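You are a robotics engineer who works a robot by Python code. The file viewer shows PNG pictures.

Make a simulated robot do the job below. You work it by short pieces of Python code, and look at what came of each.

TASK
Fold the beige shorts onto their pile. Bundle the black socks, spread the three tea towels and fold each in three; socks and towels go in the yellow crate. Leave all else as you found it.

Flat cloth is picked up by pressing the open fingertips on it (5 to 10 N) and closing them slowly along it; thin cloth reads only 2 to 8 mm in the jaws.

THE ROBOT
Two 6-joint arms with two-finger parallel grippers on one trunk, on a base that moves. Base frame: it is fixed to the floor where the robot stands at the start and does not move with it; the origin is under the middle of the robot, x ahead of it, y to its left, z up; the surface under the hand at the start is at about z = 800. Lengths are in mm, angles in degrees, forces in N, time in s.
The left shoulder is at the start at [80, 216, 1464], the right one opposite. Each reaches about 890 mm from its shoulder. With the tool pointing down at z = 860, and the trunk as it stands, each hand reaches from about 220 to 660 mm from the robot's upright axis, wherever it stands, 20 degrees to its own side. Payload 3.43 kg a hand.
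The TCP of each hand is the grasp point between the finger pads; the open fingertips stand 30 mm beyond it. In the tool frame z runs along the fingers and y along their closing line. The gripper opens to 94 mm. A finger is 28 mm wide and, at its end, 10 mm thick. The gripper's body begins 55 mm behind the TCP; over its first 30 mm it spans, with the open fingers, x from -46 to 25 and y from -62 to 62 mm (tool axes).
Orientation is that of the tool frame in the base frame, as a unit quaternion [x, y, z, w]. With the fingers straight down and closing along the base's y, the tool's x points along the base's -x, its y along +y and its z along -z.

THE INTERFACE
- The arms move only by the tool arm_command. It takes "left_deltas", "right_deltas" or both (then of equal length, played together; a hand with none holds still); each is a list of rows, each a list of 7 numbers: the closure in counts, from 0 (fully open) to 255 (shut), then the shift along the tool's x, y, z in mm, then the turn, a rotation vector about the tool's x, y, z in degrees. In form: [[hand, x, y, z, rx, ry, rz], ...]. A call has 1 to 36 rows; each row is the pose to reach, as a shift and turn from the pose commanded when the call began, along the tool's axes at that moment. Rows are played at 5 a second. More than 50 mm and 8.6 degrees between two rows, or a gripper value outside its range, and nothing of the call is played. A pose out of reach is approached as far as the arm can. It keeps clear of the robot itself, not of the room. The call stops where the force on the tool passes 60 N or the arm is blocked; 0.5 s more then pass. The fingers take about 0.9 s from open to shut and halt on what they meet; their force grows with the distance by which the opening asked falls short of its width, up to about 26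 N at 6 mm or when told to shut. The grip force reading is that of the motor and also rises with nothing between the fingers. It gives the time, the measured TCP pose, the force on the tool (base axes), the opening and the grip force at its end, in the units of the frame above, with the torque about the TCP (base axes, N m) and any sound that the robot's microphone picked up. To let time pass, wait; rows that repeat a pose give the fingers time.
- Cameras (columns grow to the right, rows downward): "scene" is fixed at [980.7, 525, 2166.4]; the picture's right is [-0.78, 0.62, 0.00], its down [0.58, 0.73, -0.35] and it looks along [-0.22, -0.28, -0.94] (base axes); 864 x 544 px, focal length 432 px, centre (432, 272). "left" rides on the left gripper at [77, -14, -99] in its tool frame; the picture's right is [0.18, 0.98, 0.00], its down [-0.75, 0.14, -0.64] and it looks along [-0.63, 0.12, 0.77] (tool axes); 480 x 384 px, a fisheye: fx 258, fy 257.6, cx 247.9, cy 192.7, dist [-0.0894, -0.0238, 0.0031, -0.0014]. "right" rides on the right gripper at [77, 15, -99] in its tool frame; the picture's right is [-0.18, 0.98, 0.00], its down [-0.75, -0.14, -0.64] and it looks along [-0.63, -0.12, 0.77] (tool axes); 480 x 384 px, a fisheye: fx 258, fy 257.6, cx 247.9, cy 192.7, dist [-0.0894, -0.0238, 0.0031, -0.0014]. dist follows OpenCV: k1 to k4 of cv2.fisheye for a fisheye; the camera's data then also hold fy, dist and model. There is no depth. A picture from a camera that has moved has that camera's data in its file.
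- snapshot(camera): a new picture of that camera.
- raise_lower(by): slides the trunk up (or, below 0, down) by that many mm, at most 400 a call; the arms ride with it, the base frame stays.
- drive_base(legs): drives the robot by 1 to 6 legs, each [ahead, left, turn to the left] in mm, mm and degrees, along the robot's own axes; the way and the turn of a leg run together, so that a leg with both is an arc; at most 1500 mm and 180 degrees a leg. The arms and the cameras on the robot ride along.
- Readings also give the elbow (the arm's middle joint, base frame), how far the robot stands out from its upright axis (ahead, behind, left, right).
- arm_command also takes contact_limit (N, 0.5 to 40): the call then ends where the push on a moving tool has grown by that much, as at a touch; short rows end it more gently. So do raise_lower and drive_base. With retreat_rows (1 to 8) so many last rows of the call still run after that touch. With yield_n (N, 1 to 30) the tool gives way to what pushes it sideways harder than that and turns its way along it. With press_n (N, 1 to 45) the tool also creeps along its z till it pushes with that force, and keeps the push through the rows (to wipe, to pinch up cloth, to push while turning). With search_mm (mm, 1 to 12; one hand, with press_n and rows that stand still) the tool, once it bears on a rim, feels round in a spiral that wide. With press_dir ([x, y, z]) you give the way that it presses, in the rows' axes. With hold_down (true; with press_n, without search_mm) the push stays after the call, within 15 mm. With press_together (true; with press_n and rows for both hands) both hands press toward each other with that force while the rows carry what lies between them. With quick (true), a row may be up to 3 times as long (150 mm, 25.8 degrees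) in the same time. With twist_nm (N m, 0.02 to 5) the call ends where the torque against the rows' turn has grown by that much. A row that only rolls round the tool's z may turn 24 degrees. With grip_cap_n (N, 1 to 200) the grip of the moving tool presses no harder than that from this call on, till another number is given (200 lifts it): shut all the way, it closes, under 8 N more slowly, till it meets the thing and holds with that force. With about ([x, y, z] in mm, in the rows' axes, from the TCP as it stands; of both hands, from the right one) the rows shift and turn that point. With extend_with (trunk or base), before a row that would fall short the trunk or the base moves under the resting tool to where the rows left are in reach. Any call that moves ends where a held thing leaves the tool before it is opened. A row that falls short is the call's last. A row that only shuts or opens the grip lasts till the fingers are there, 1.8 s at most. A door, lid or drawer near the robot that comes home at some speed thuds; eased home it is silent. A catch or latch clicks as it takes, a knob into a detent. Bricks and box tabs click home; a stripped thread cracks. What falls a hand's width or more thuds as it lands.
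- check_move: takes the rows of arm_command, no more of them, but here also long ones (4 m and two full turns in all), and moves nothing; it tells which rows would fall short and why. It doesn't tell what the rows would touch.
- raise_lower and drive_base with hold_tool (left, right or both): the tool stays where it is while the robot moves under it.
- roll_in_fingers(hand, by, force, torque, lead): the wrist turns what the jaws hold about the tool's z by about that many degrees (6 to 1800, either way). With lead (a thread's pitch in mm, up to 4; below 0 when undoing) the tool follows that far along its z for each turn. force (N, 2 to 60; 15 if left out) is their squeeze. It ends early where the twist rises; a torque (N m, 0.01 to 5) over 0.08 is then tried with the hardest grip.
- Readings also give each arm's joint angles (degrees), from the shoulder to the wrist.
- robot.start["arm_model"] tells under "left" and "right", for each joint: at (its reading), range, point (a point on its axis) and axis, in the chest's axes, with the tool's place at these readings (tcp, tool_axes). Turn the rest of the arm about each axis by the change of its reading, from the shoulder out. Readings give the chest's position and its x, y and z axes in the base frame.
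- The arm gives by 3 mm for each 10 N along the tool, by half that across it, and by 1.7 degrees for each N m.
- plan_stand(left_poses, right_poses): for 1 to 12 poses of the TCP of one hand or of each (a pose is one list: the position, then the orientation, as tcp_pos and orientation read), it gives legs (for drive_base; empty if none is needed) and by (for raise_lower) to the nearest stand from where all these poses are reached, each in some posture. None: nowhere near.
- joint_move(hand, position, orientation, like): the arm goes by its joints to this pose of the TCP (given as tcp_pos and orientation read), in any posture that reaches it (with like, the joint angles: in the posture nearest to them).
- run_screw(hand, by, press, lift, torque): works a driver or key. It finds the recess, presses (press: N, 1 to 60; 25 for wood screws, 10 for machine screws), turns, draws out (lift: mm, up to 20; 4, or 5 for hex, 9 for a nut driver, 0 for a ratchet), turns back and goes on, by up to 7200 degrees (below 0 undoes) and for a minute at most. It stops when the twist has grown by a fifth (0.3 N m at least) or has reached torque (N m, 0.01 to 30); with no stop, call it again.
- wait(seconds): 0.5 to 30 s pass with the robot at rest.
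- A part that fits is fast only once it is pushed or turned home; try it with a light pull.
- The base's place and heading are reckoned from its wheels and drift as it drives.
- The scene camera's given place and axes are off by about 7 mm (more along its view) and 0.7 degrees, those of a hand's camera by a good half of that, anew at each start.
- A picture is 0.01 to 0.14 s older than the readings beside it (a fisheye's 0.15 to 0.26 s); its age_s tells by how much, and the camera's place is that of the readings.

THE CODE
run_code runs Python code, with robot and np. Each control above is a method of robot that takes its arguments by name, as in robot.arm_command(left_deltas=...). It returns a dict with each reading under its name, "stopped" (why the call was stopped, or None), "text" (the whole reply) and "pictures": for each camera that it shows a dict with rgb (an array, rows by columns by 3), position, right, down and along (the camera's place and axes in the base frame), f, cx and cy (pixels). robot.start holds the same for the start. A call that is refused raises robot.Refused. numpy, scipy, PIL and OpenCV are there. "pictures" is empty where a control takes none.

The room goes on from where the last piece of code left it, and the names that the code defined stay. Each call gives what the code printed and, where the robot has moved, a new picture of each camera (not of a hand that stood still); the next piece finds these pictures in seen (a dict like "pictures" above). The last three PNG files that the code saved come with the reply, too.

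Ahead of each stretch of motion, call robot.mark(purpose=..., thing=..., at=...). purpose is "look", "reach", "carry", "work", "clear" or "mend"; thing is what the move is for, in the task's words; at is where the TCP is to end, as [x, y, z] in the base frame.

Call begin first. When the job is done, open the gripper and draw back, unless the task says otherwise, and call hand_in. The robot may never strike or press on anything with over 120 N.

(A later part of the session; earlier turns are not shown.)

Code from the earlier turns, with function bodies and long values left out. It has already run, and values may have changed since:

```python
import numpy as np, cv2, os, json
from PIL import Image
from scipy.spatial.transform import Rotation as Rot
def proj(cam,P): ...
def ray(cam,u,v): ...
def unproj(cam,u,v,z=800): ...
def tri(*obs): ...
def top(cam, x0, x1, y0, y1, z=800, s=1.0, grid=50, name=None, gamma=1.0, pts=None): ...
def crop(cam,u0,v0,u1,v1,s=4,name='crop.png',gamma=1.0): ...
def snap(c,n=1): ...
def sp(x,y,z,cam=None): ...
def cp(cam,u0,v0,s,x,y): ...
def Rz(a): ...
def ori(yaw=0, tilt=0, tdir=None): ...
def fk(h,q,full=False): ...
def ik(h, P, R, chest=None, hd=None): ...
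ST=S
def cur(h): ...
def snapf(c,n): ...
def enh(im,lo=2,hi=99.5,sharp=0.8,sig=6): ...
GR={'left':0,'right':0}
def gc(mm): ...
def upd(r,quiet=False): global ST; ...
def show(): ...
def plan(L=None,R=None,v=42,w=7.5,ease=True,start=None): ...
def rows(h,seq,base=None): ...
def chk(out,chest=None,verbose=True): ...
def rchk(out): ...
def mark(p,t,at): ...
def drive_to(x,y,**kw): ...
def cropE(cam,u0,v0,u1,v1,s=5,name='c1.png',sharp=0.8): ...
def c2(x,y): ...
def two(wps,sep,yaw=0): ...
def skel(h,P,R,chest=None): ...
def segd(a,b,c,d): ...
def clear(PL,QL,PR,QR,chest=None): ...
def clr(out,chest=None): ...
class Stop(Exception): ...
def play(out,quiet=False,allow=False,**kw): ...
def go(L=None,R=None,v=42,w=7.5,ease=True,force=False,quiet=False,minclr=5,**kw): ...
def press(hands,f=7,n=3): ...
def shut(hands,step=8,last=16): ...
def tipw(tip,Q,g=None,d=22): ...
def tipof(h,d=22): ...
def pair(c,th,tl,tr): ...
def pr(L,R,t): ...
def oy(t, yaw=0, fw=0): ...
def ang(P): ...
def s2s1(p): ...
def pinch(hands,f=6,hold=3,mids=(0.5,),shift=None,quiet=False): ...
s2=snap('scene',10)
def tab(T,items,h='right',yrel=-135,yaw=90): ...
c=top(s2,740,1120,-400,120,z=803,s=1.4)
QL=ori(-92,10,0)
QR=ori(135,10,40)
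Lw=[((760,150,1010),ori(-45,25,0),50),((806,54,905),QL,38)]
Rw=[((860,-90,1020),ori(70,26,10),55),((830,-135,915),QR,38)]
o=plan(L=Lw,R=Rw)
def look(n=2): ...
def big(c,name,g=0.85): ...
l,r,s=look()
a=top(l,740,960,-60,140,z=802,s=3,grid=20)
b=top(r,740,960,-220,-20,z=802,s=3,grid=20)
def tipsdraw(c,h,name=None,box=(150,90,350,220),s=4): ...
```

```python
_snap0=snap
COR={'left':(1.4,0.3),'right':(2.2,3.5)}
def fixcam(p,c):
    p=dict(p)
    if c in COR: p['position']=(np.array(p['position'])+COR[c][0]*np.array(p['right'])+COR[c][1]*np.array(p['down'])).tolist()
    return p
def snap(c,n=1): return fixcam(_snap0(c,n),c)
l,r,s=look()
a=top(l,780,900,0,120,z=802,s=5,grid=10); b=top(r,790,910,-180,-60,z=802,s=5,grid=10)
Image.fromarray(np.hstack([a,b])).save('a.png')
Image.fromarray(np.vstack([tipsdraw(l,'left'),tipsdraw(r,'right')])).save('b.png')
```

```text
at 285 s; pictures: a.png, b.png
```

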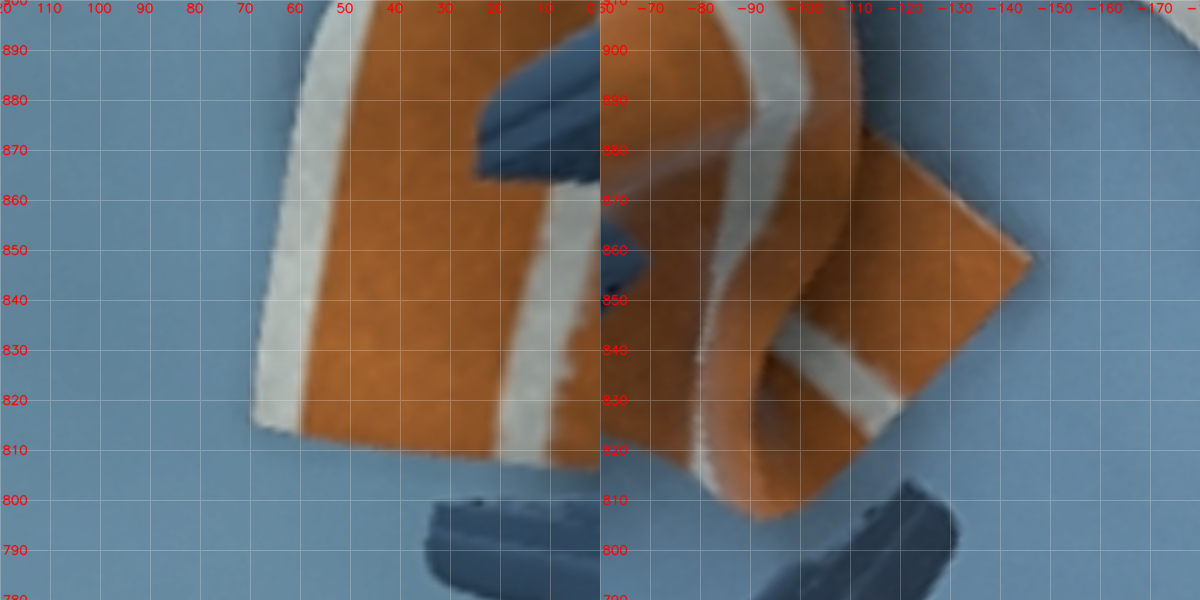

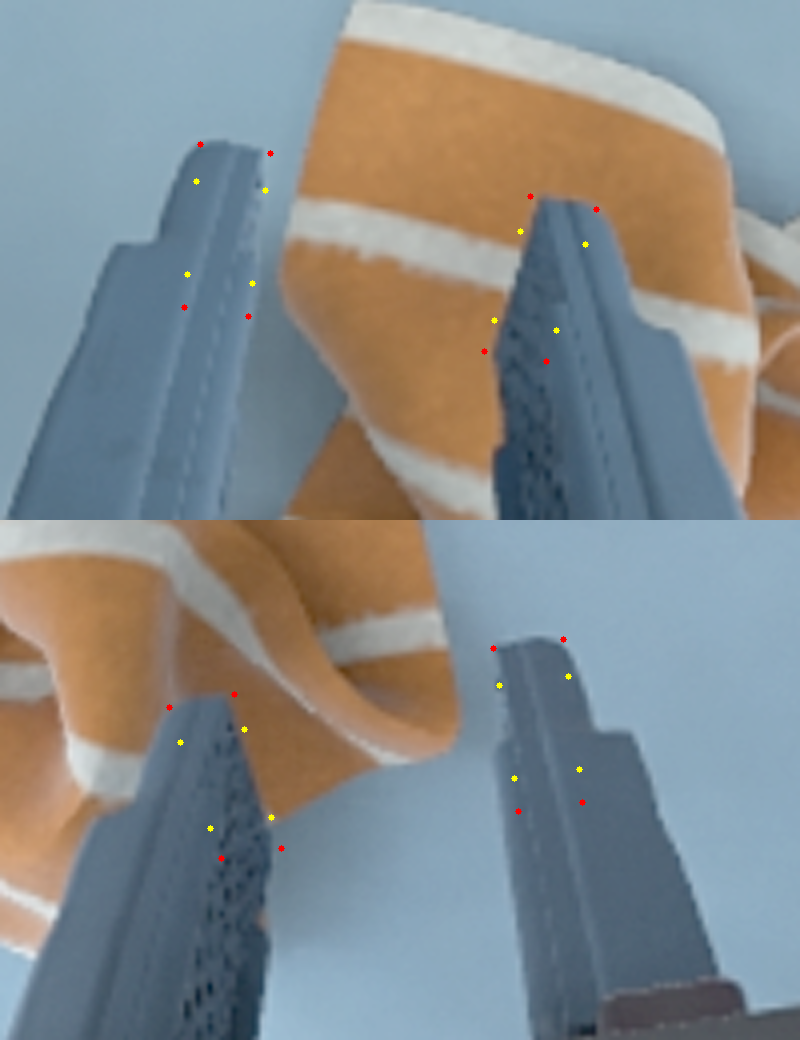

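```python
def U(a): return np.array([np.cos(np.radians(a)),np.sin(np.radians(a)),0])
QL=ori(-97,1,-7); QR=ori(136,1,46)
cA=np.array([831,52.8,834.]); cB=np.array([861.8,-127.6,834.])
off=-17*U(136)-6*U(46)
Lw=[(cA+[-6,1,30],ori(-96,4,-7),32),(cA+[0,0,10],QL,32),(cA,QL,32)]
Rw=[(cB+off+[0,0,30],ori(136,4,46),30),(cB+off*0.9+[0,0,4],QR,30),(cB,QR,30)]
mark('reach','orange tea towel',cA)
go(L=Lw,R=Rw,v=[24,16,10])
l,r,s=look(1); big(l,'b.png'); big(r,'c.png')
```

```text
t=286.8 stop=None base=[218.3, -36.2, 0.4] chestz=1388
  L [830.8  52.5 833.7] z=[ 0.02 -0.   -1.  ] y=[ 0.99 -0.12  0.02] F=[-1.2, -0.5, 0.4] gap=32.1 gf=0.0 q=[-14  33   0  52   0 -84 -83]
  R [ 862.  -127.7  833.9] z=[ 0.02  0.01 -1.  ] y=[-0.7  -0.72 -0.02] F=[0.7, -1.1, -0.2] gap=29.6 gf=0.0 q=[ -12   41    0   37    0  -77 -124]
  > left joints allow a turn about the tool's z of: [80.0, -250.0] | right joints allow a turn about the tool's z of: [290.0, -40.0] | stops so far: 1
at 287 s; pictures: scene, right, left, b.png, c.png
```

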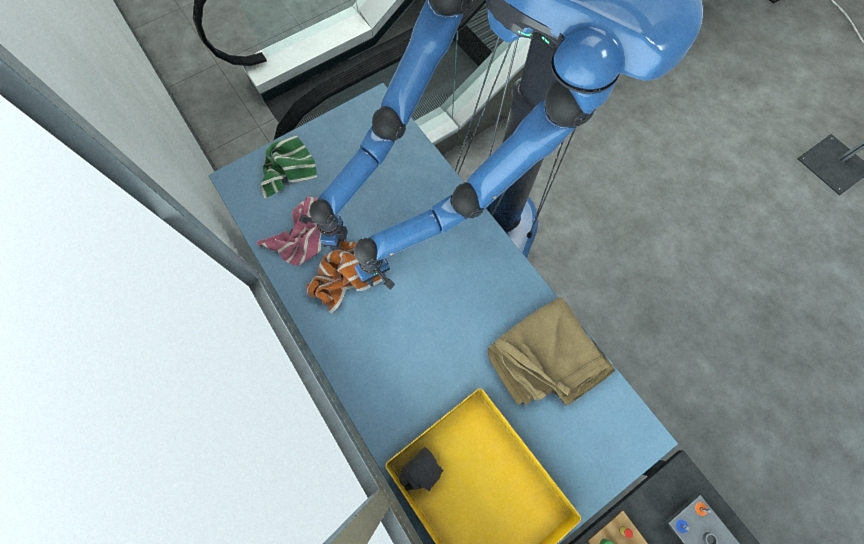

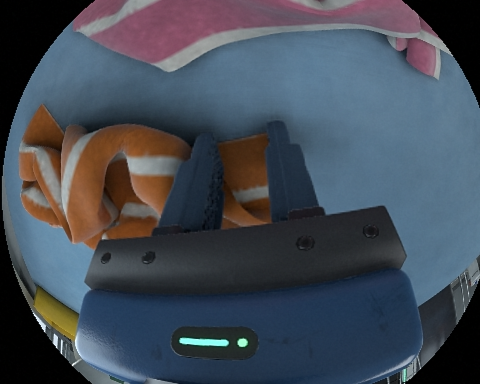

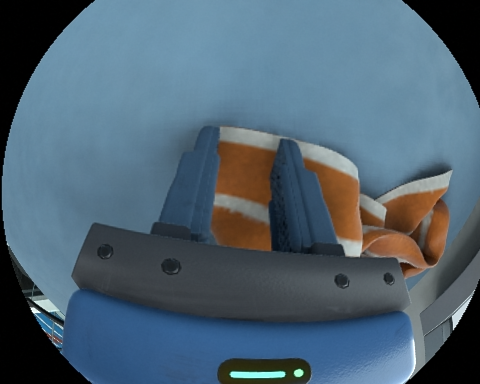

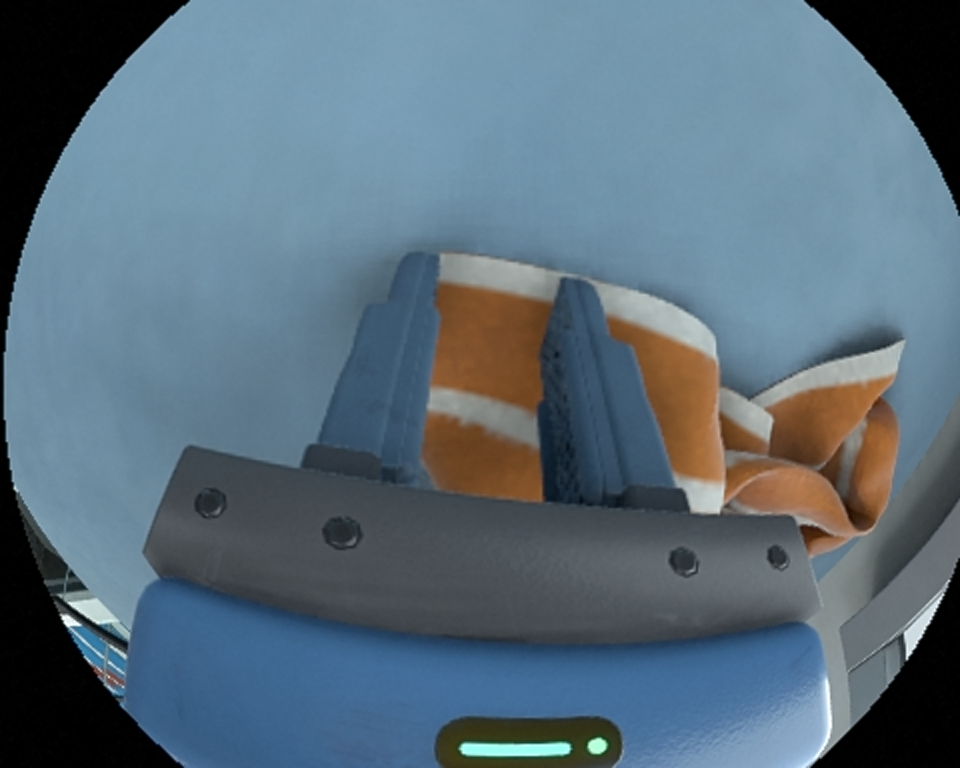

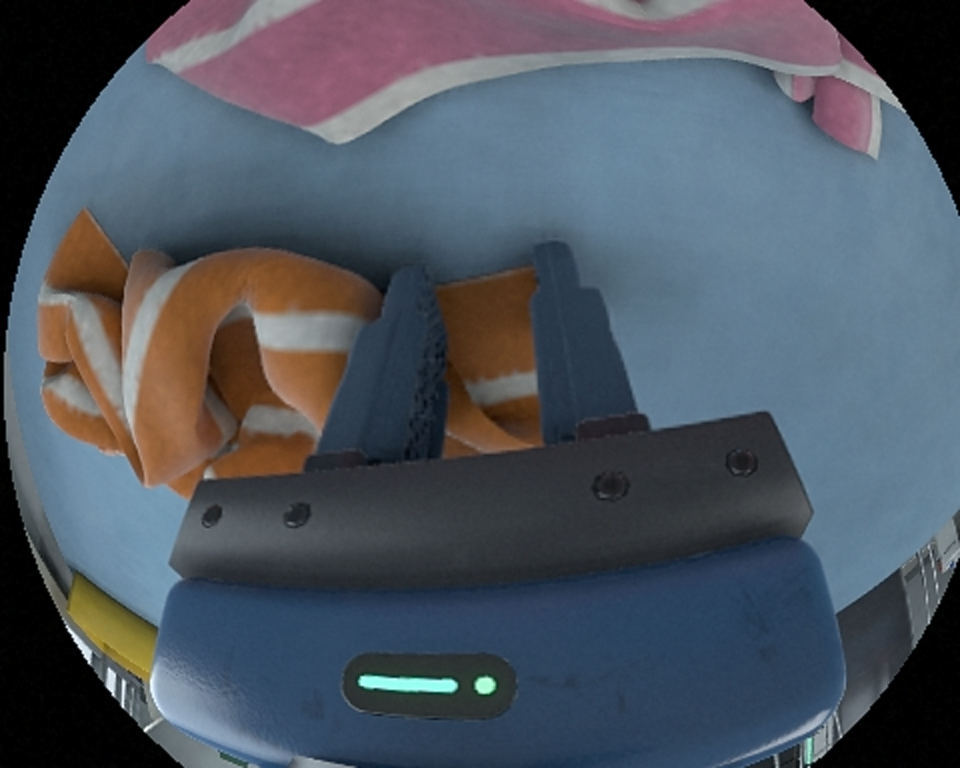

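```python
pinch(['left','right'],f=7,hold=4)
l,r,s=look(1); big(l,'b.png'); big(r,'c.png')
```

```text
t=290.2 stop=None base=[218.3, -36.2, 0.5] chestz=1388
  L [830.6  52.5 831.6] z=[ 0.02  0.   -1.  ] y=[ 0.99 -0.12  0.02] F=[-2.2, 0.2, 6.4] gap=0.0 gf=15.0 q=[-14  34   0  50   0 -83 -83]
  R [ 862.9 -126.9  832.1] z=[ 0.01  0.02 -1.  ] y=[-0.7  -0.72 -0.02] F=[-1.7, 1.4, 7.7] gap=0.0 gf=20.0 q=[ -12   43    0   34    1  -76 -124]
  > left joints allow a turn about the tool's z of: [80.0, -250.0] | right joints allow a turn about the tool's z of: [290.0, -40.0] | stops so far: 1
at 290 s; pictures: scene, right, left, b.png, c.png
```

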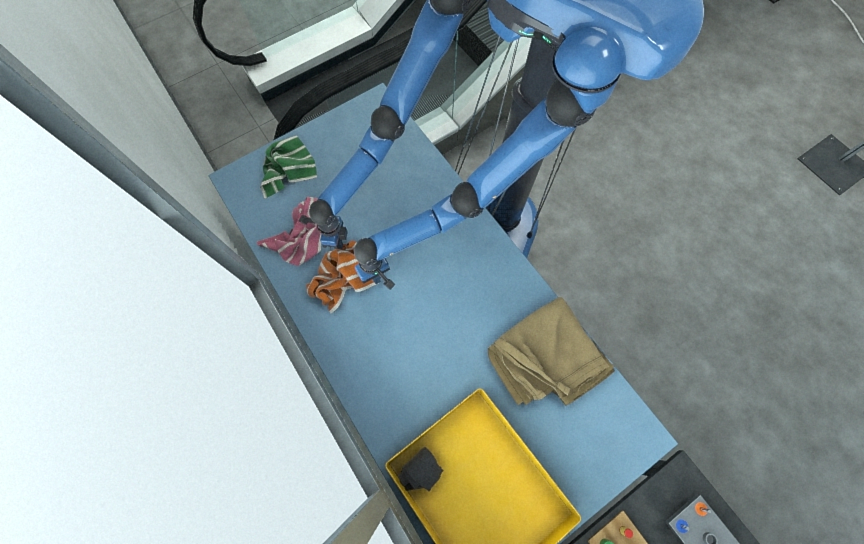

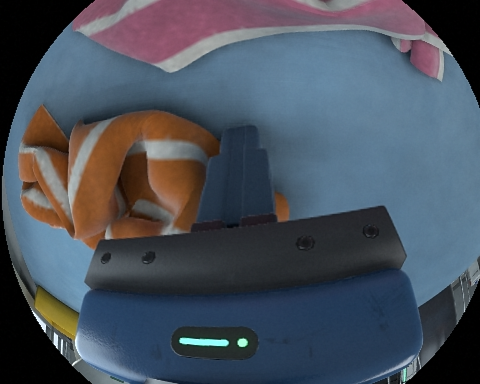

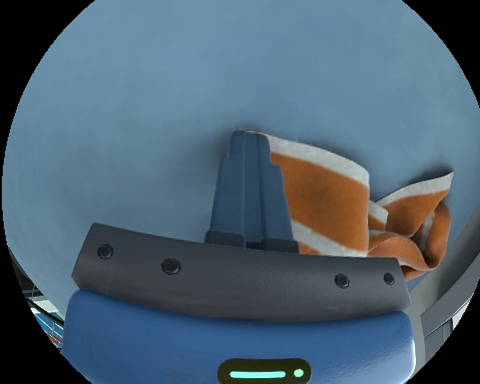

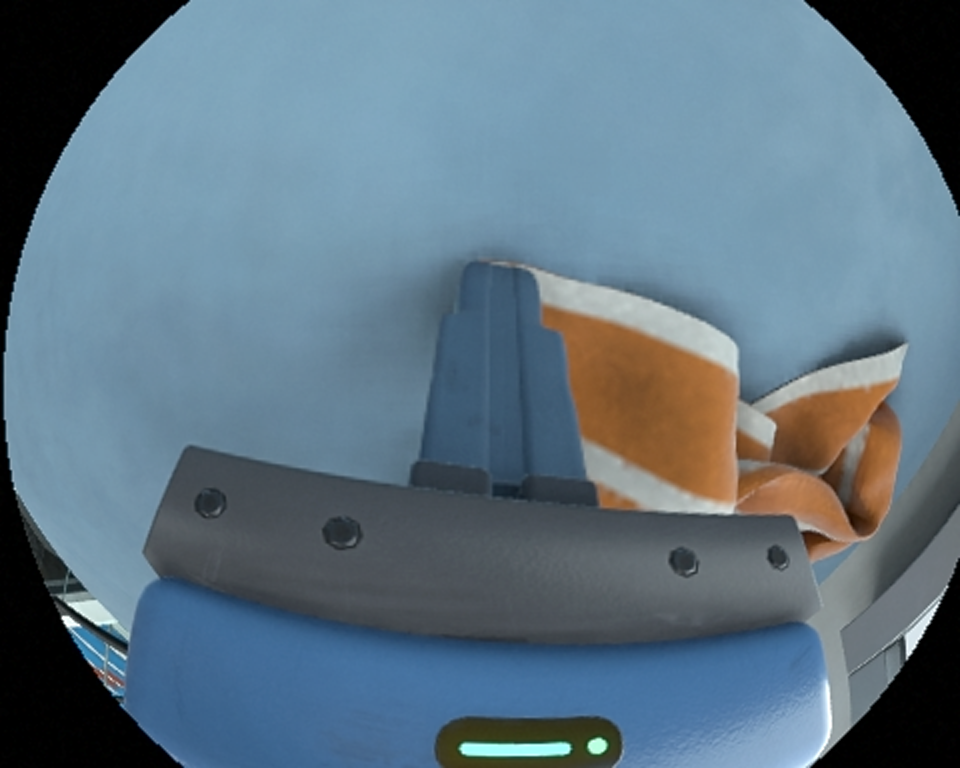

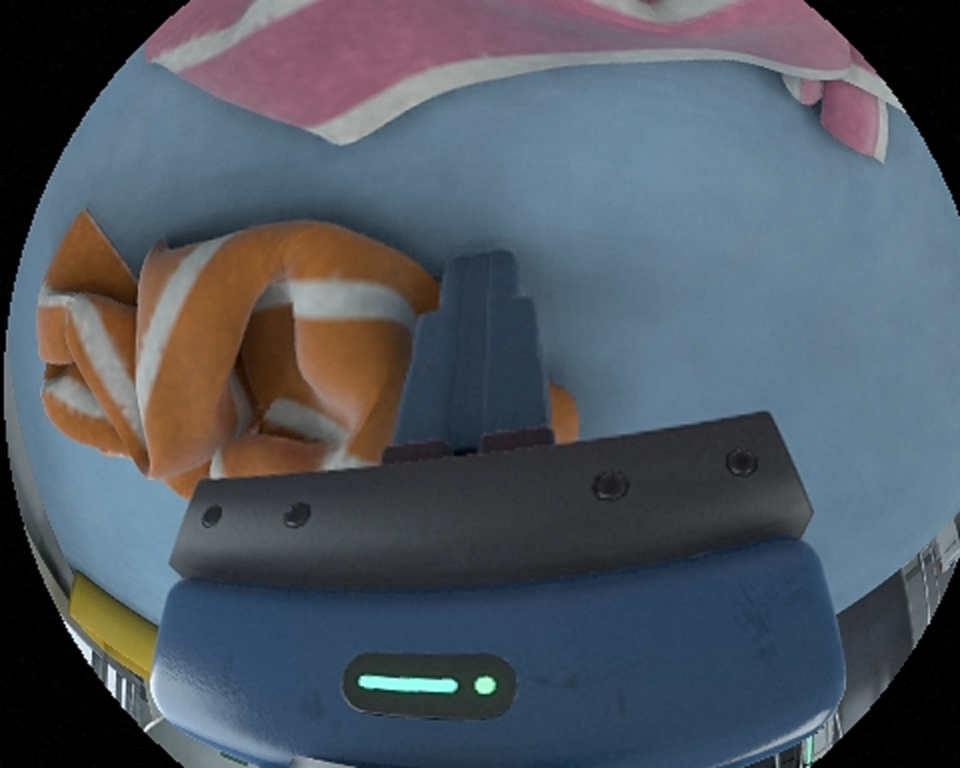

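```python
def drag(d,f=5,n=4,quiet=False):
    kw={}
    for h,v in d.items():
        s_=cur(h)[1].T@np.array([*v,0.][:3],float)
        kw[h+'_deltas']=[[GR[h],*(s_*k/n).round(2).tolist(),0,0,0] for k in range(1,n+1)]
    return upd(robot.arm_command(**kw,press_n=f),quiet)
mark('mend','orange tea towel',(790,60,832))
drag({'left':(-42,10),'right':(-48,-28)},f=5,n=5)
l,r,s=look(1); big(l,'b.png'); big(r,'c.png')
```

```text
t=291.7 stop=None base=[218.3, -36.2, 0.4] chestz=1388
  L [789.6  62.3 831.6] z=[ 0.02 -0.01 -1.  ] y=[ 0.99 -0.12  0.02] F=[-0.6, -1.0, 6.1] gap=0.0 gf=14.8 q=[-14  24   0  66   0 -89 -83]
  R [ 814.3 -155.   832.1] z=[ 0.01  0.02 -1.  ] y=[-0.7  -0.72 -0.02] F=[1.6, 1.2, 6.0] gap=0.0 gf=20.2 q=[ -10   28    0   60    1  -87 -126]
  > left joints allow a turn about the tool's z of: [80.0, -250.0] | right joints allow a turn about the tool's z of: [290.0, -40.0] | stops so far: 1
at 292 s; pictures: scene, right, left, b.png, c.png
```

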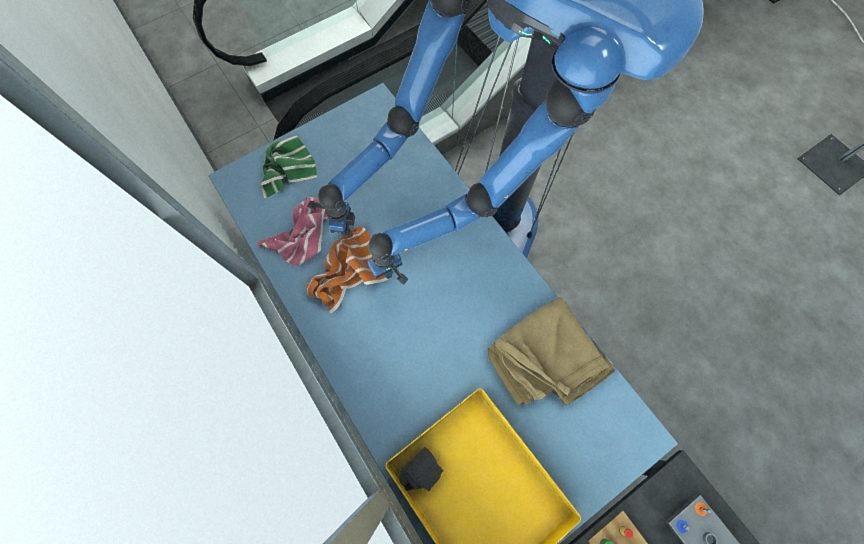

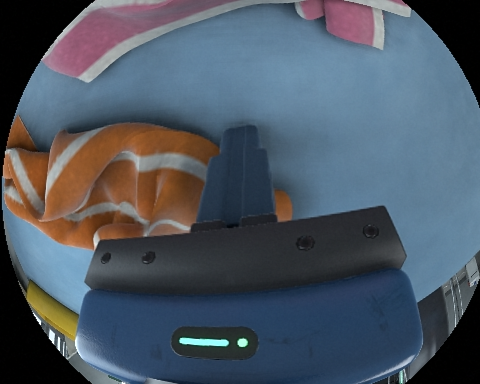

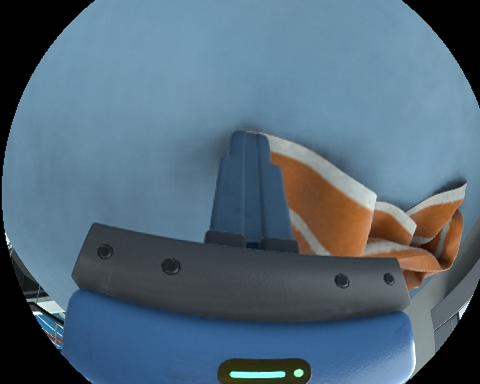

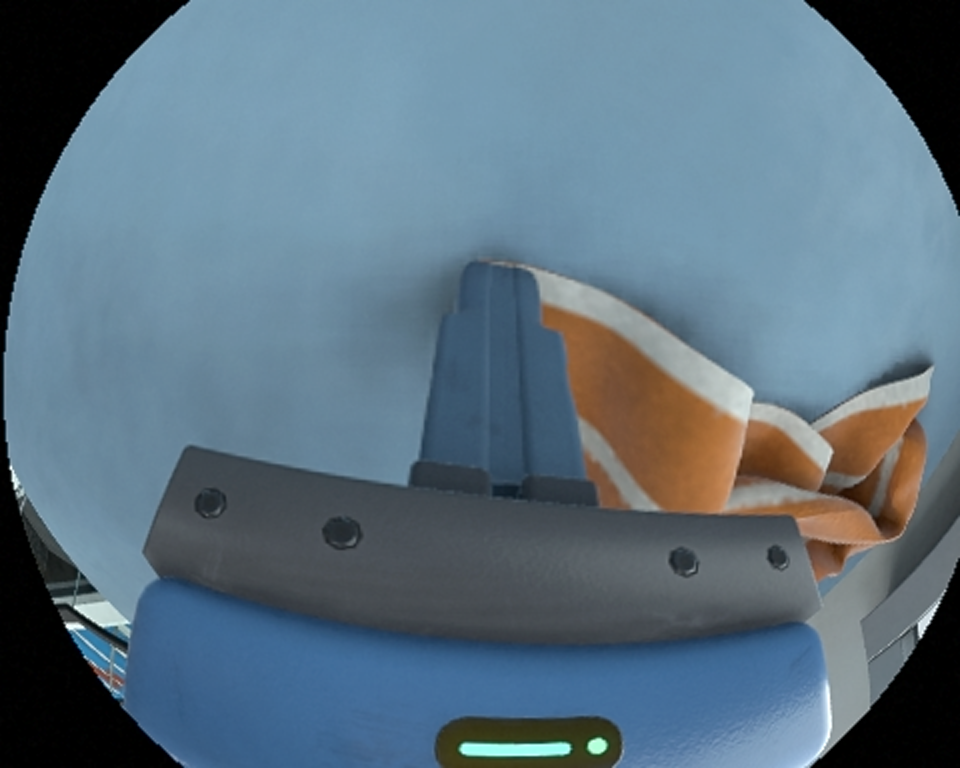

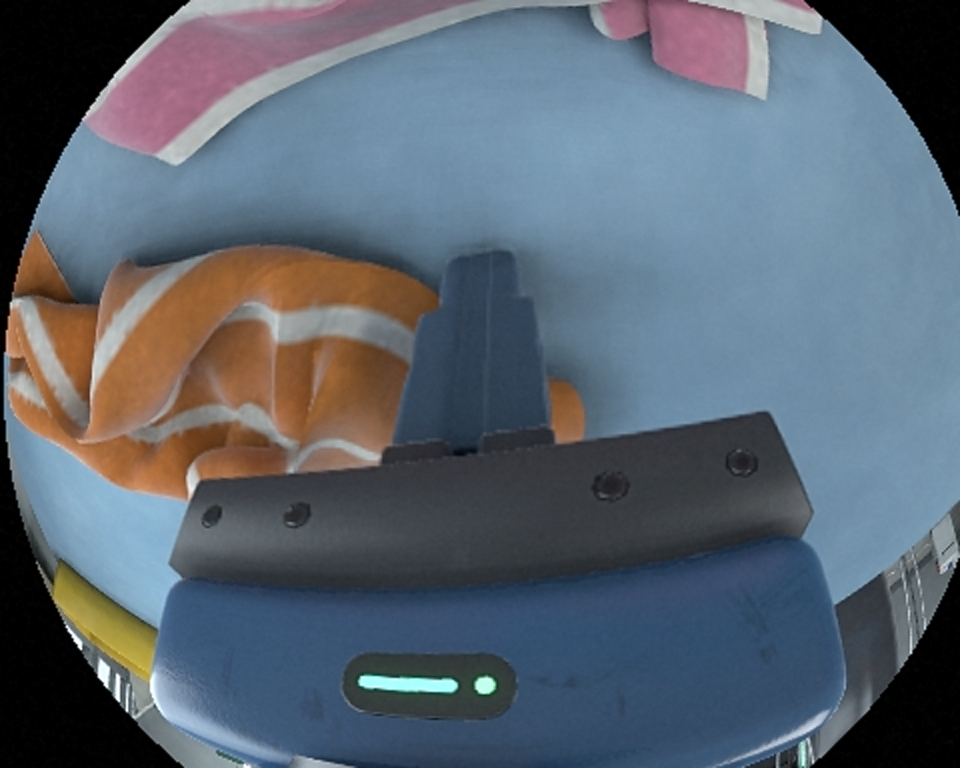

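```python
def dragto(tg,f=5,n=5,quiet=False):
    kw={}
    for h,(p,Q1) in tg.items():
        P,Q=cur(h); s_=Q.T@np.array([p[0]-P[0],p[1]-P[1],0.]); rv=np.degrees(Rot.from_matrix(Q.T@Q1).as_rotvec()) if Q1 is not None else np.zeros(3)
        kw[h+'_deltas']=[[GR[h],*(s_*k/n).round(2).tolist(),*(rv*k/n).round(2).tolist()] for k in range(1,n+1)]
    return upd(robot.arm_command(**kw,press_n=f),quiet)
mark('mend','orange tea towel',(755,98,832))
dragto({'left':((755,98),ori(-92,0)),'right':((758,-168),ori(102,0))},f=5,n=6)
l,r,s=look(1); big(l,'b.png'); big(r,'c.png'); top(s,680,1080,-300,150,z=805,s=2,name='a.png')
```

```text
t=293.6 stop=None base=[218.3, -36.2, 0.4] chestz=1388
  L [755.5  97.5 831.7] z=[-0.  0. -1.] y=[ 1.   -0.04 -0.  ] F=[1.0, -1.5, 5.6] gap=0.0 gf=15.0 q=[-10  18   0  76   0 -94 -82]
  R [ 757.9 -168.9  831.9] z=[ 0. -0. -1.] y=[-0.98 -0.21 -0.  ] F=[2.3, 0.6, 3.8] gap=0.0 gf=20.7 q=[-10  18   0  76   0 -94 -92]
  > left joints allow a turn about the tool's z of: [90.0, -250.0] | right joints allow a turn about the tool's z of: [260.0, -80.0] | stops so far: 1
at 294 s; pictures: scene, right, left, b.png, c.png, a.png
```

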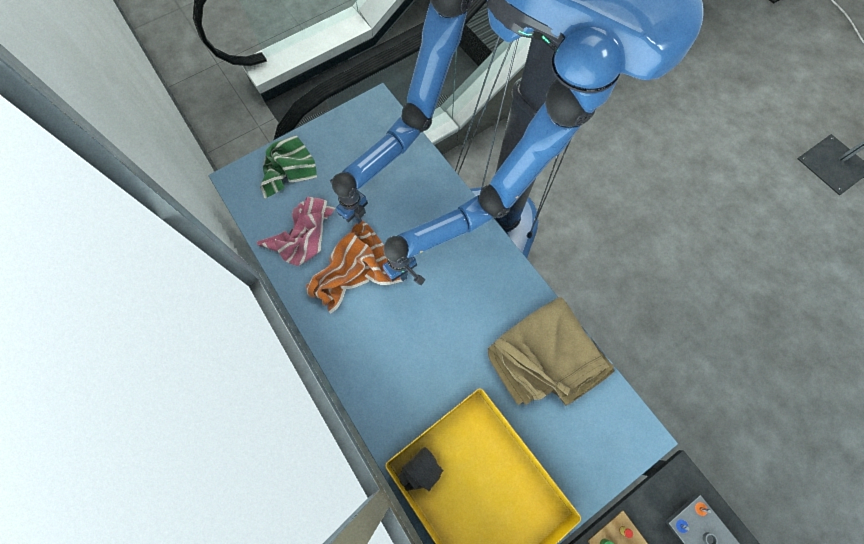

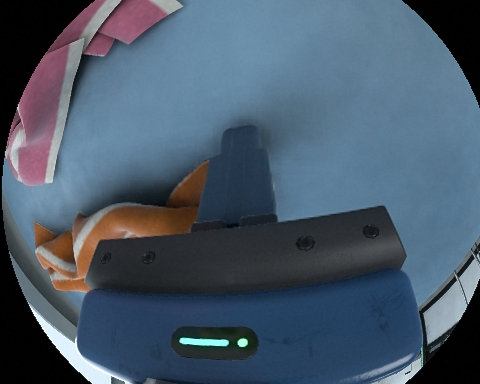

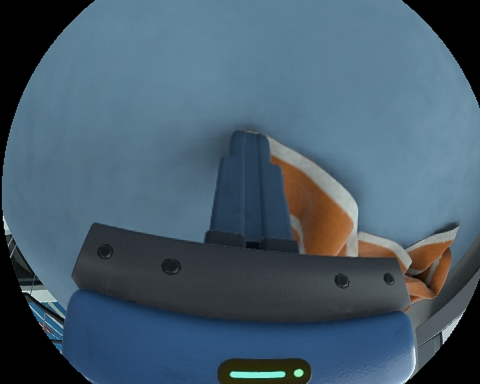

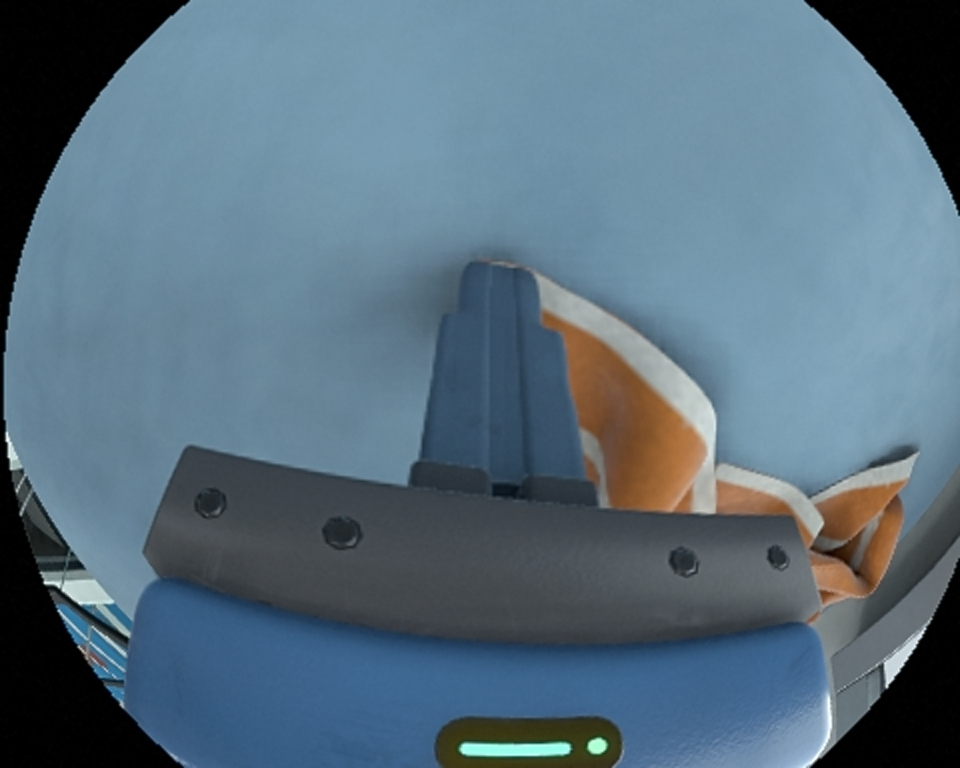

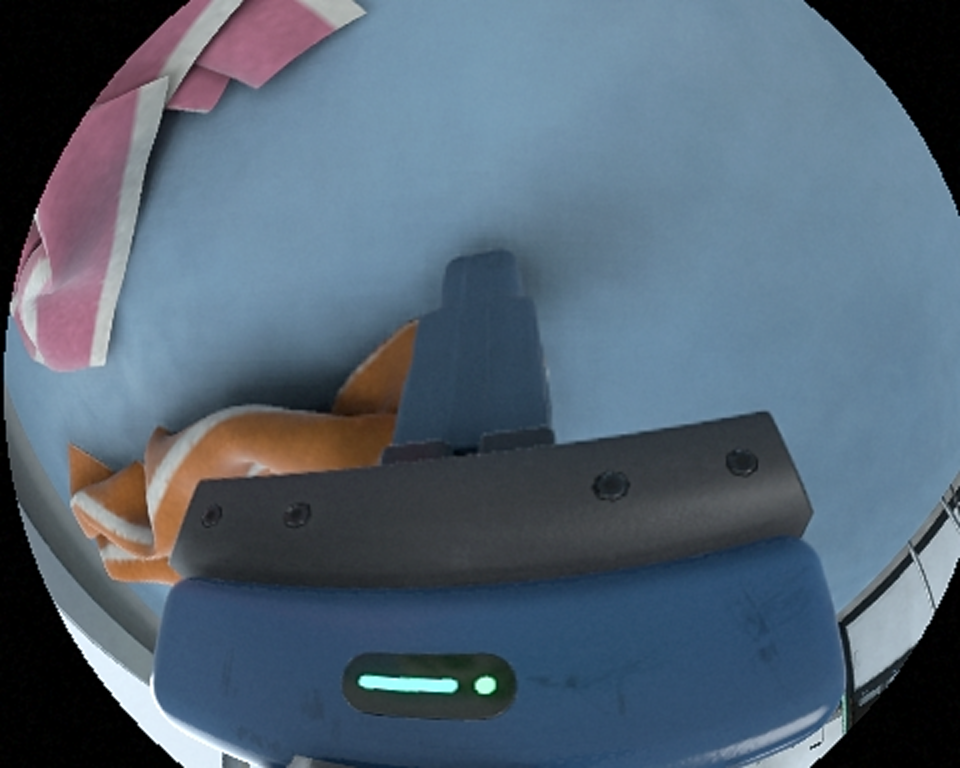

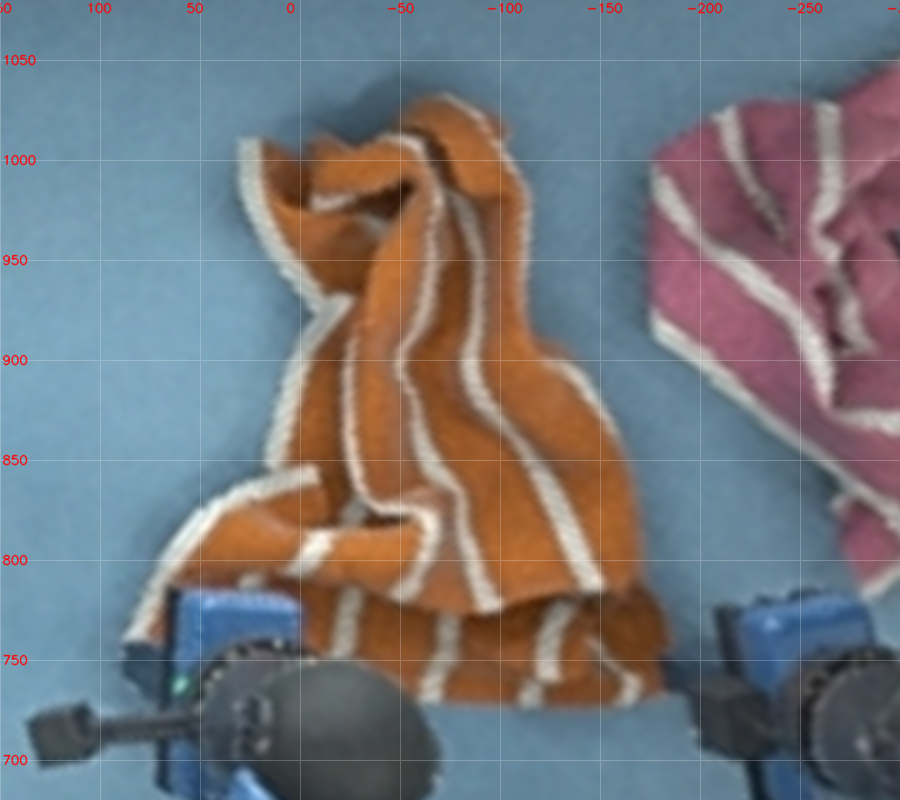

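```python
mark('mend','orange tea towel',(770,97,880))
go(L=[((756,98,845),None,0),((770,96,882),ori(-98,2,0),56)],R=[((758,-169,845),None,0),((772,-166,882),ori(100,2,0),56)],v=20,quiet=True)
l,r,s=look()
a=top(l,700,880,-20,140,z=803,s=4,grid=20); b=top(r,700,880,-220,-60,z=803,s=4,grid=20)
Image.fromarray(np.hstack([a,b])).save('a.png'); big(l,'b.png'); big(r,'c.png')
```

```text
at 295 s; pictures: scene, right, left, a.png, b.png, c.png
```

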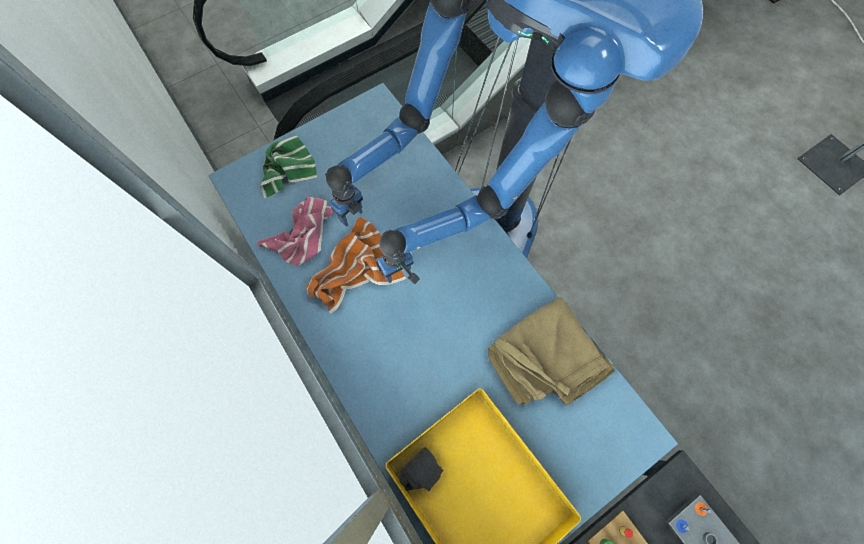

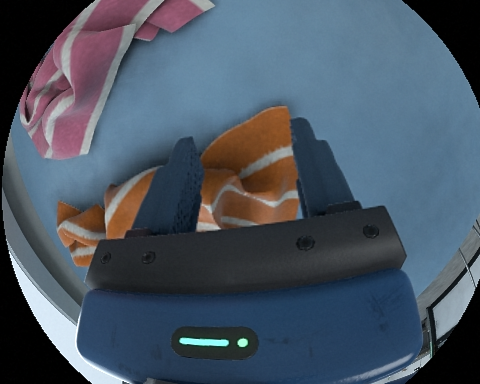

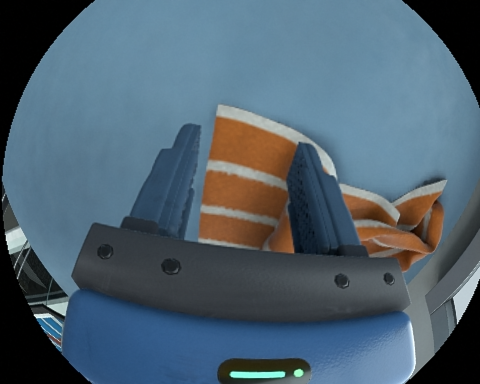

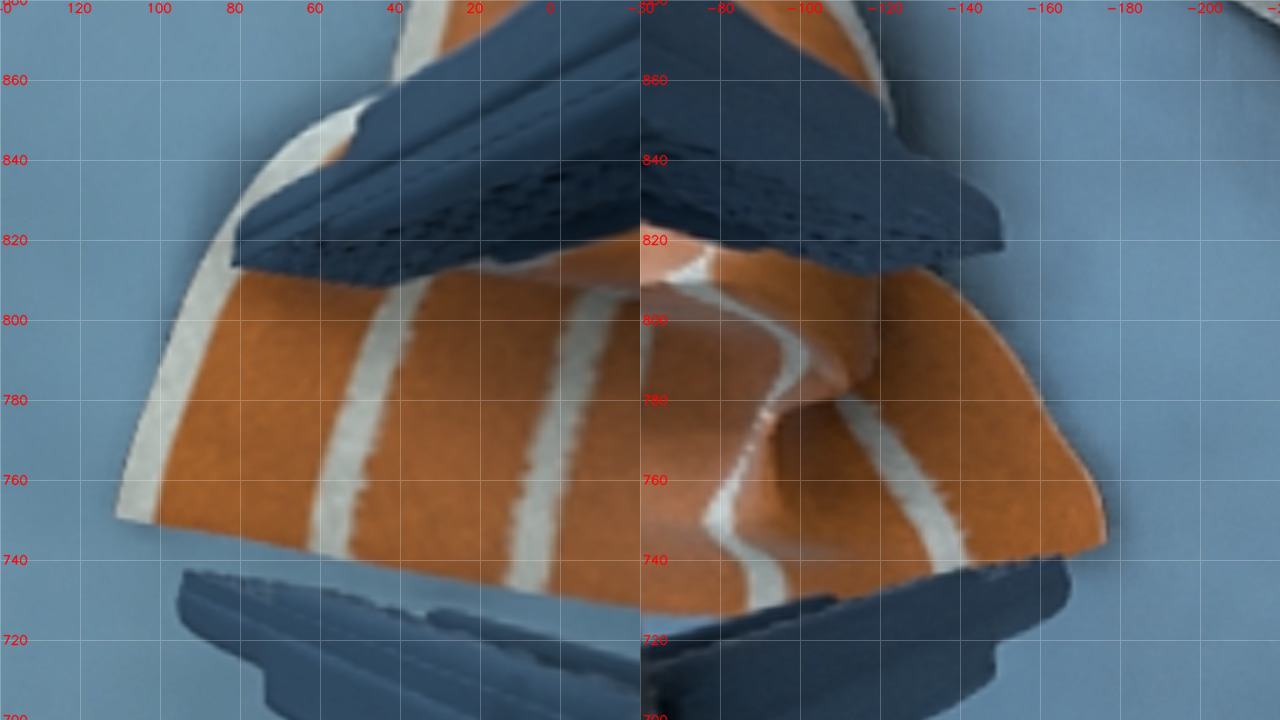

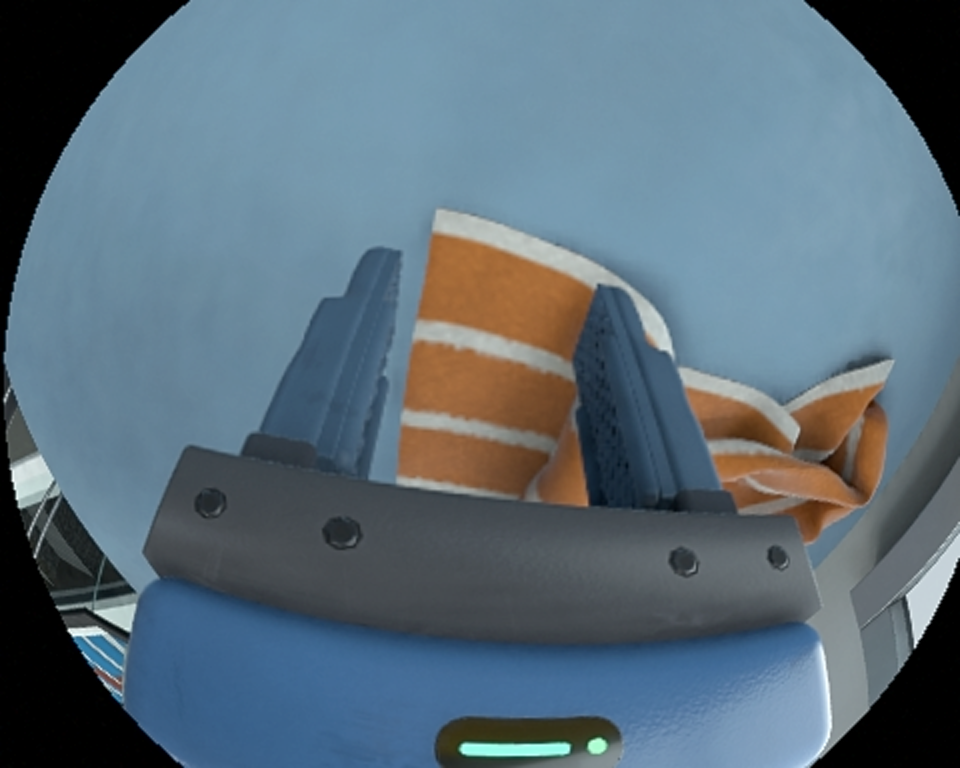

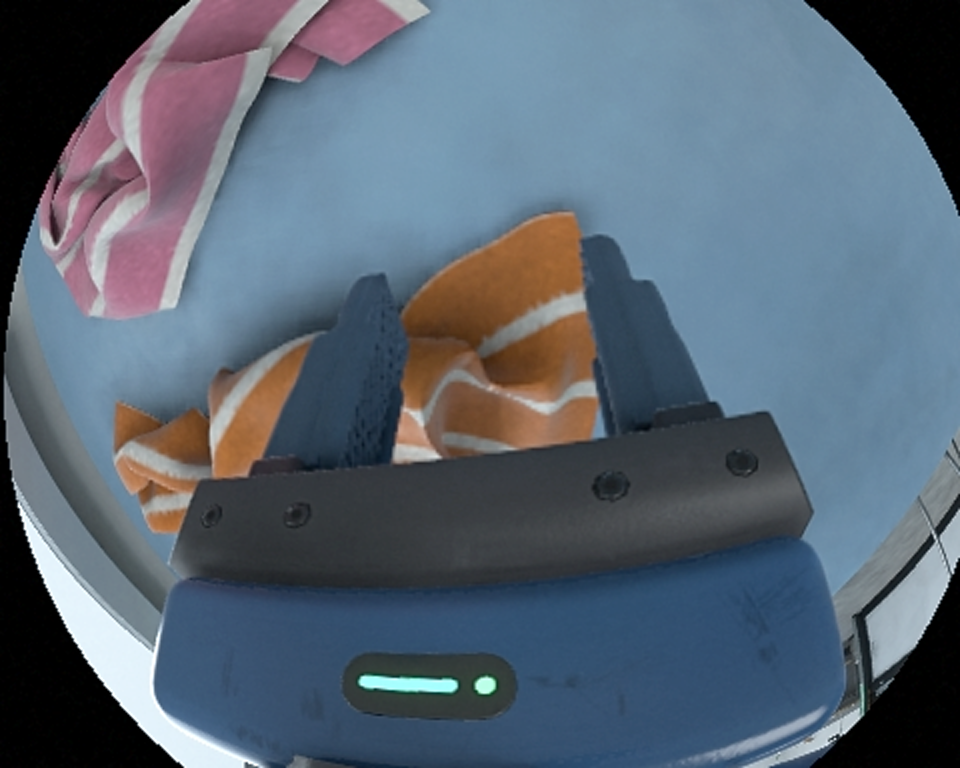

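```python
QL=ori(-103,0); QR=ori(106,0)
mark('mend','orange tea towel',(780,88,832))
go(L=[((780,88,850),QL,55),((780,88,834),QL,55)],R=[((771,-156,850),QR,53),((772,-153,834),QR,53)],v=18,quiet=True)
pinch(['left','right'],f=8,hold=4,mids=(0.33,0.66))
l,r,s=look(1); big(l,'b.png'); big(r,'c.png')
```

```text
t=300.9 stop=None base=[218.3, -36.2, 0.4] chestz=1388
  L [780.   87.8 831.6] z=[ 0.01 -0.   -1.  ] y=[ 0.97 -0.22  0.01] F=[0.7, 0.1, 9.6] gap=2.8 gf=22.7 q=[-11  22   0  69   0 -91 -92]
  R [ 771.5 -152.4  831.8] z=[ 0.01 -0.   -1.  ] y=[-0.96 -0.27 -0.01] F=[1.3, 1.7, 7.3] gap=2.8 gf=26.3 q=[-12  21   0  72   0 -92 -94]
  > left joints allow a turn about the tool's z of: [80.0, -260.0] | right joints allow a turn about the tool's z of: [260.0, -70.0] | stops so far: 1
at 301 s; pictures: scene, right, left, b.png, c.png
```

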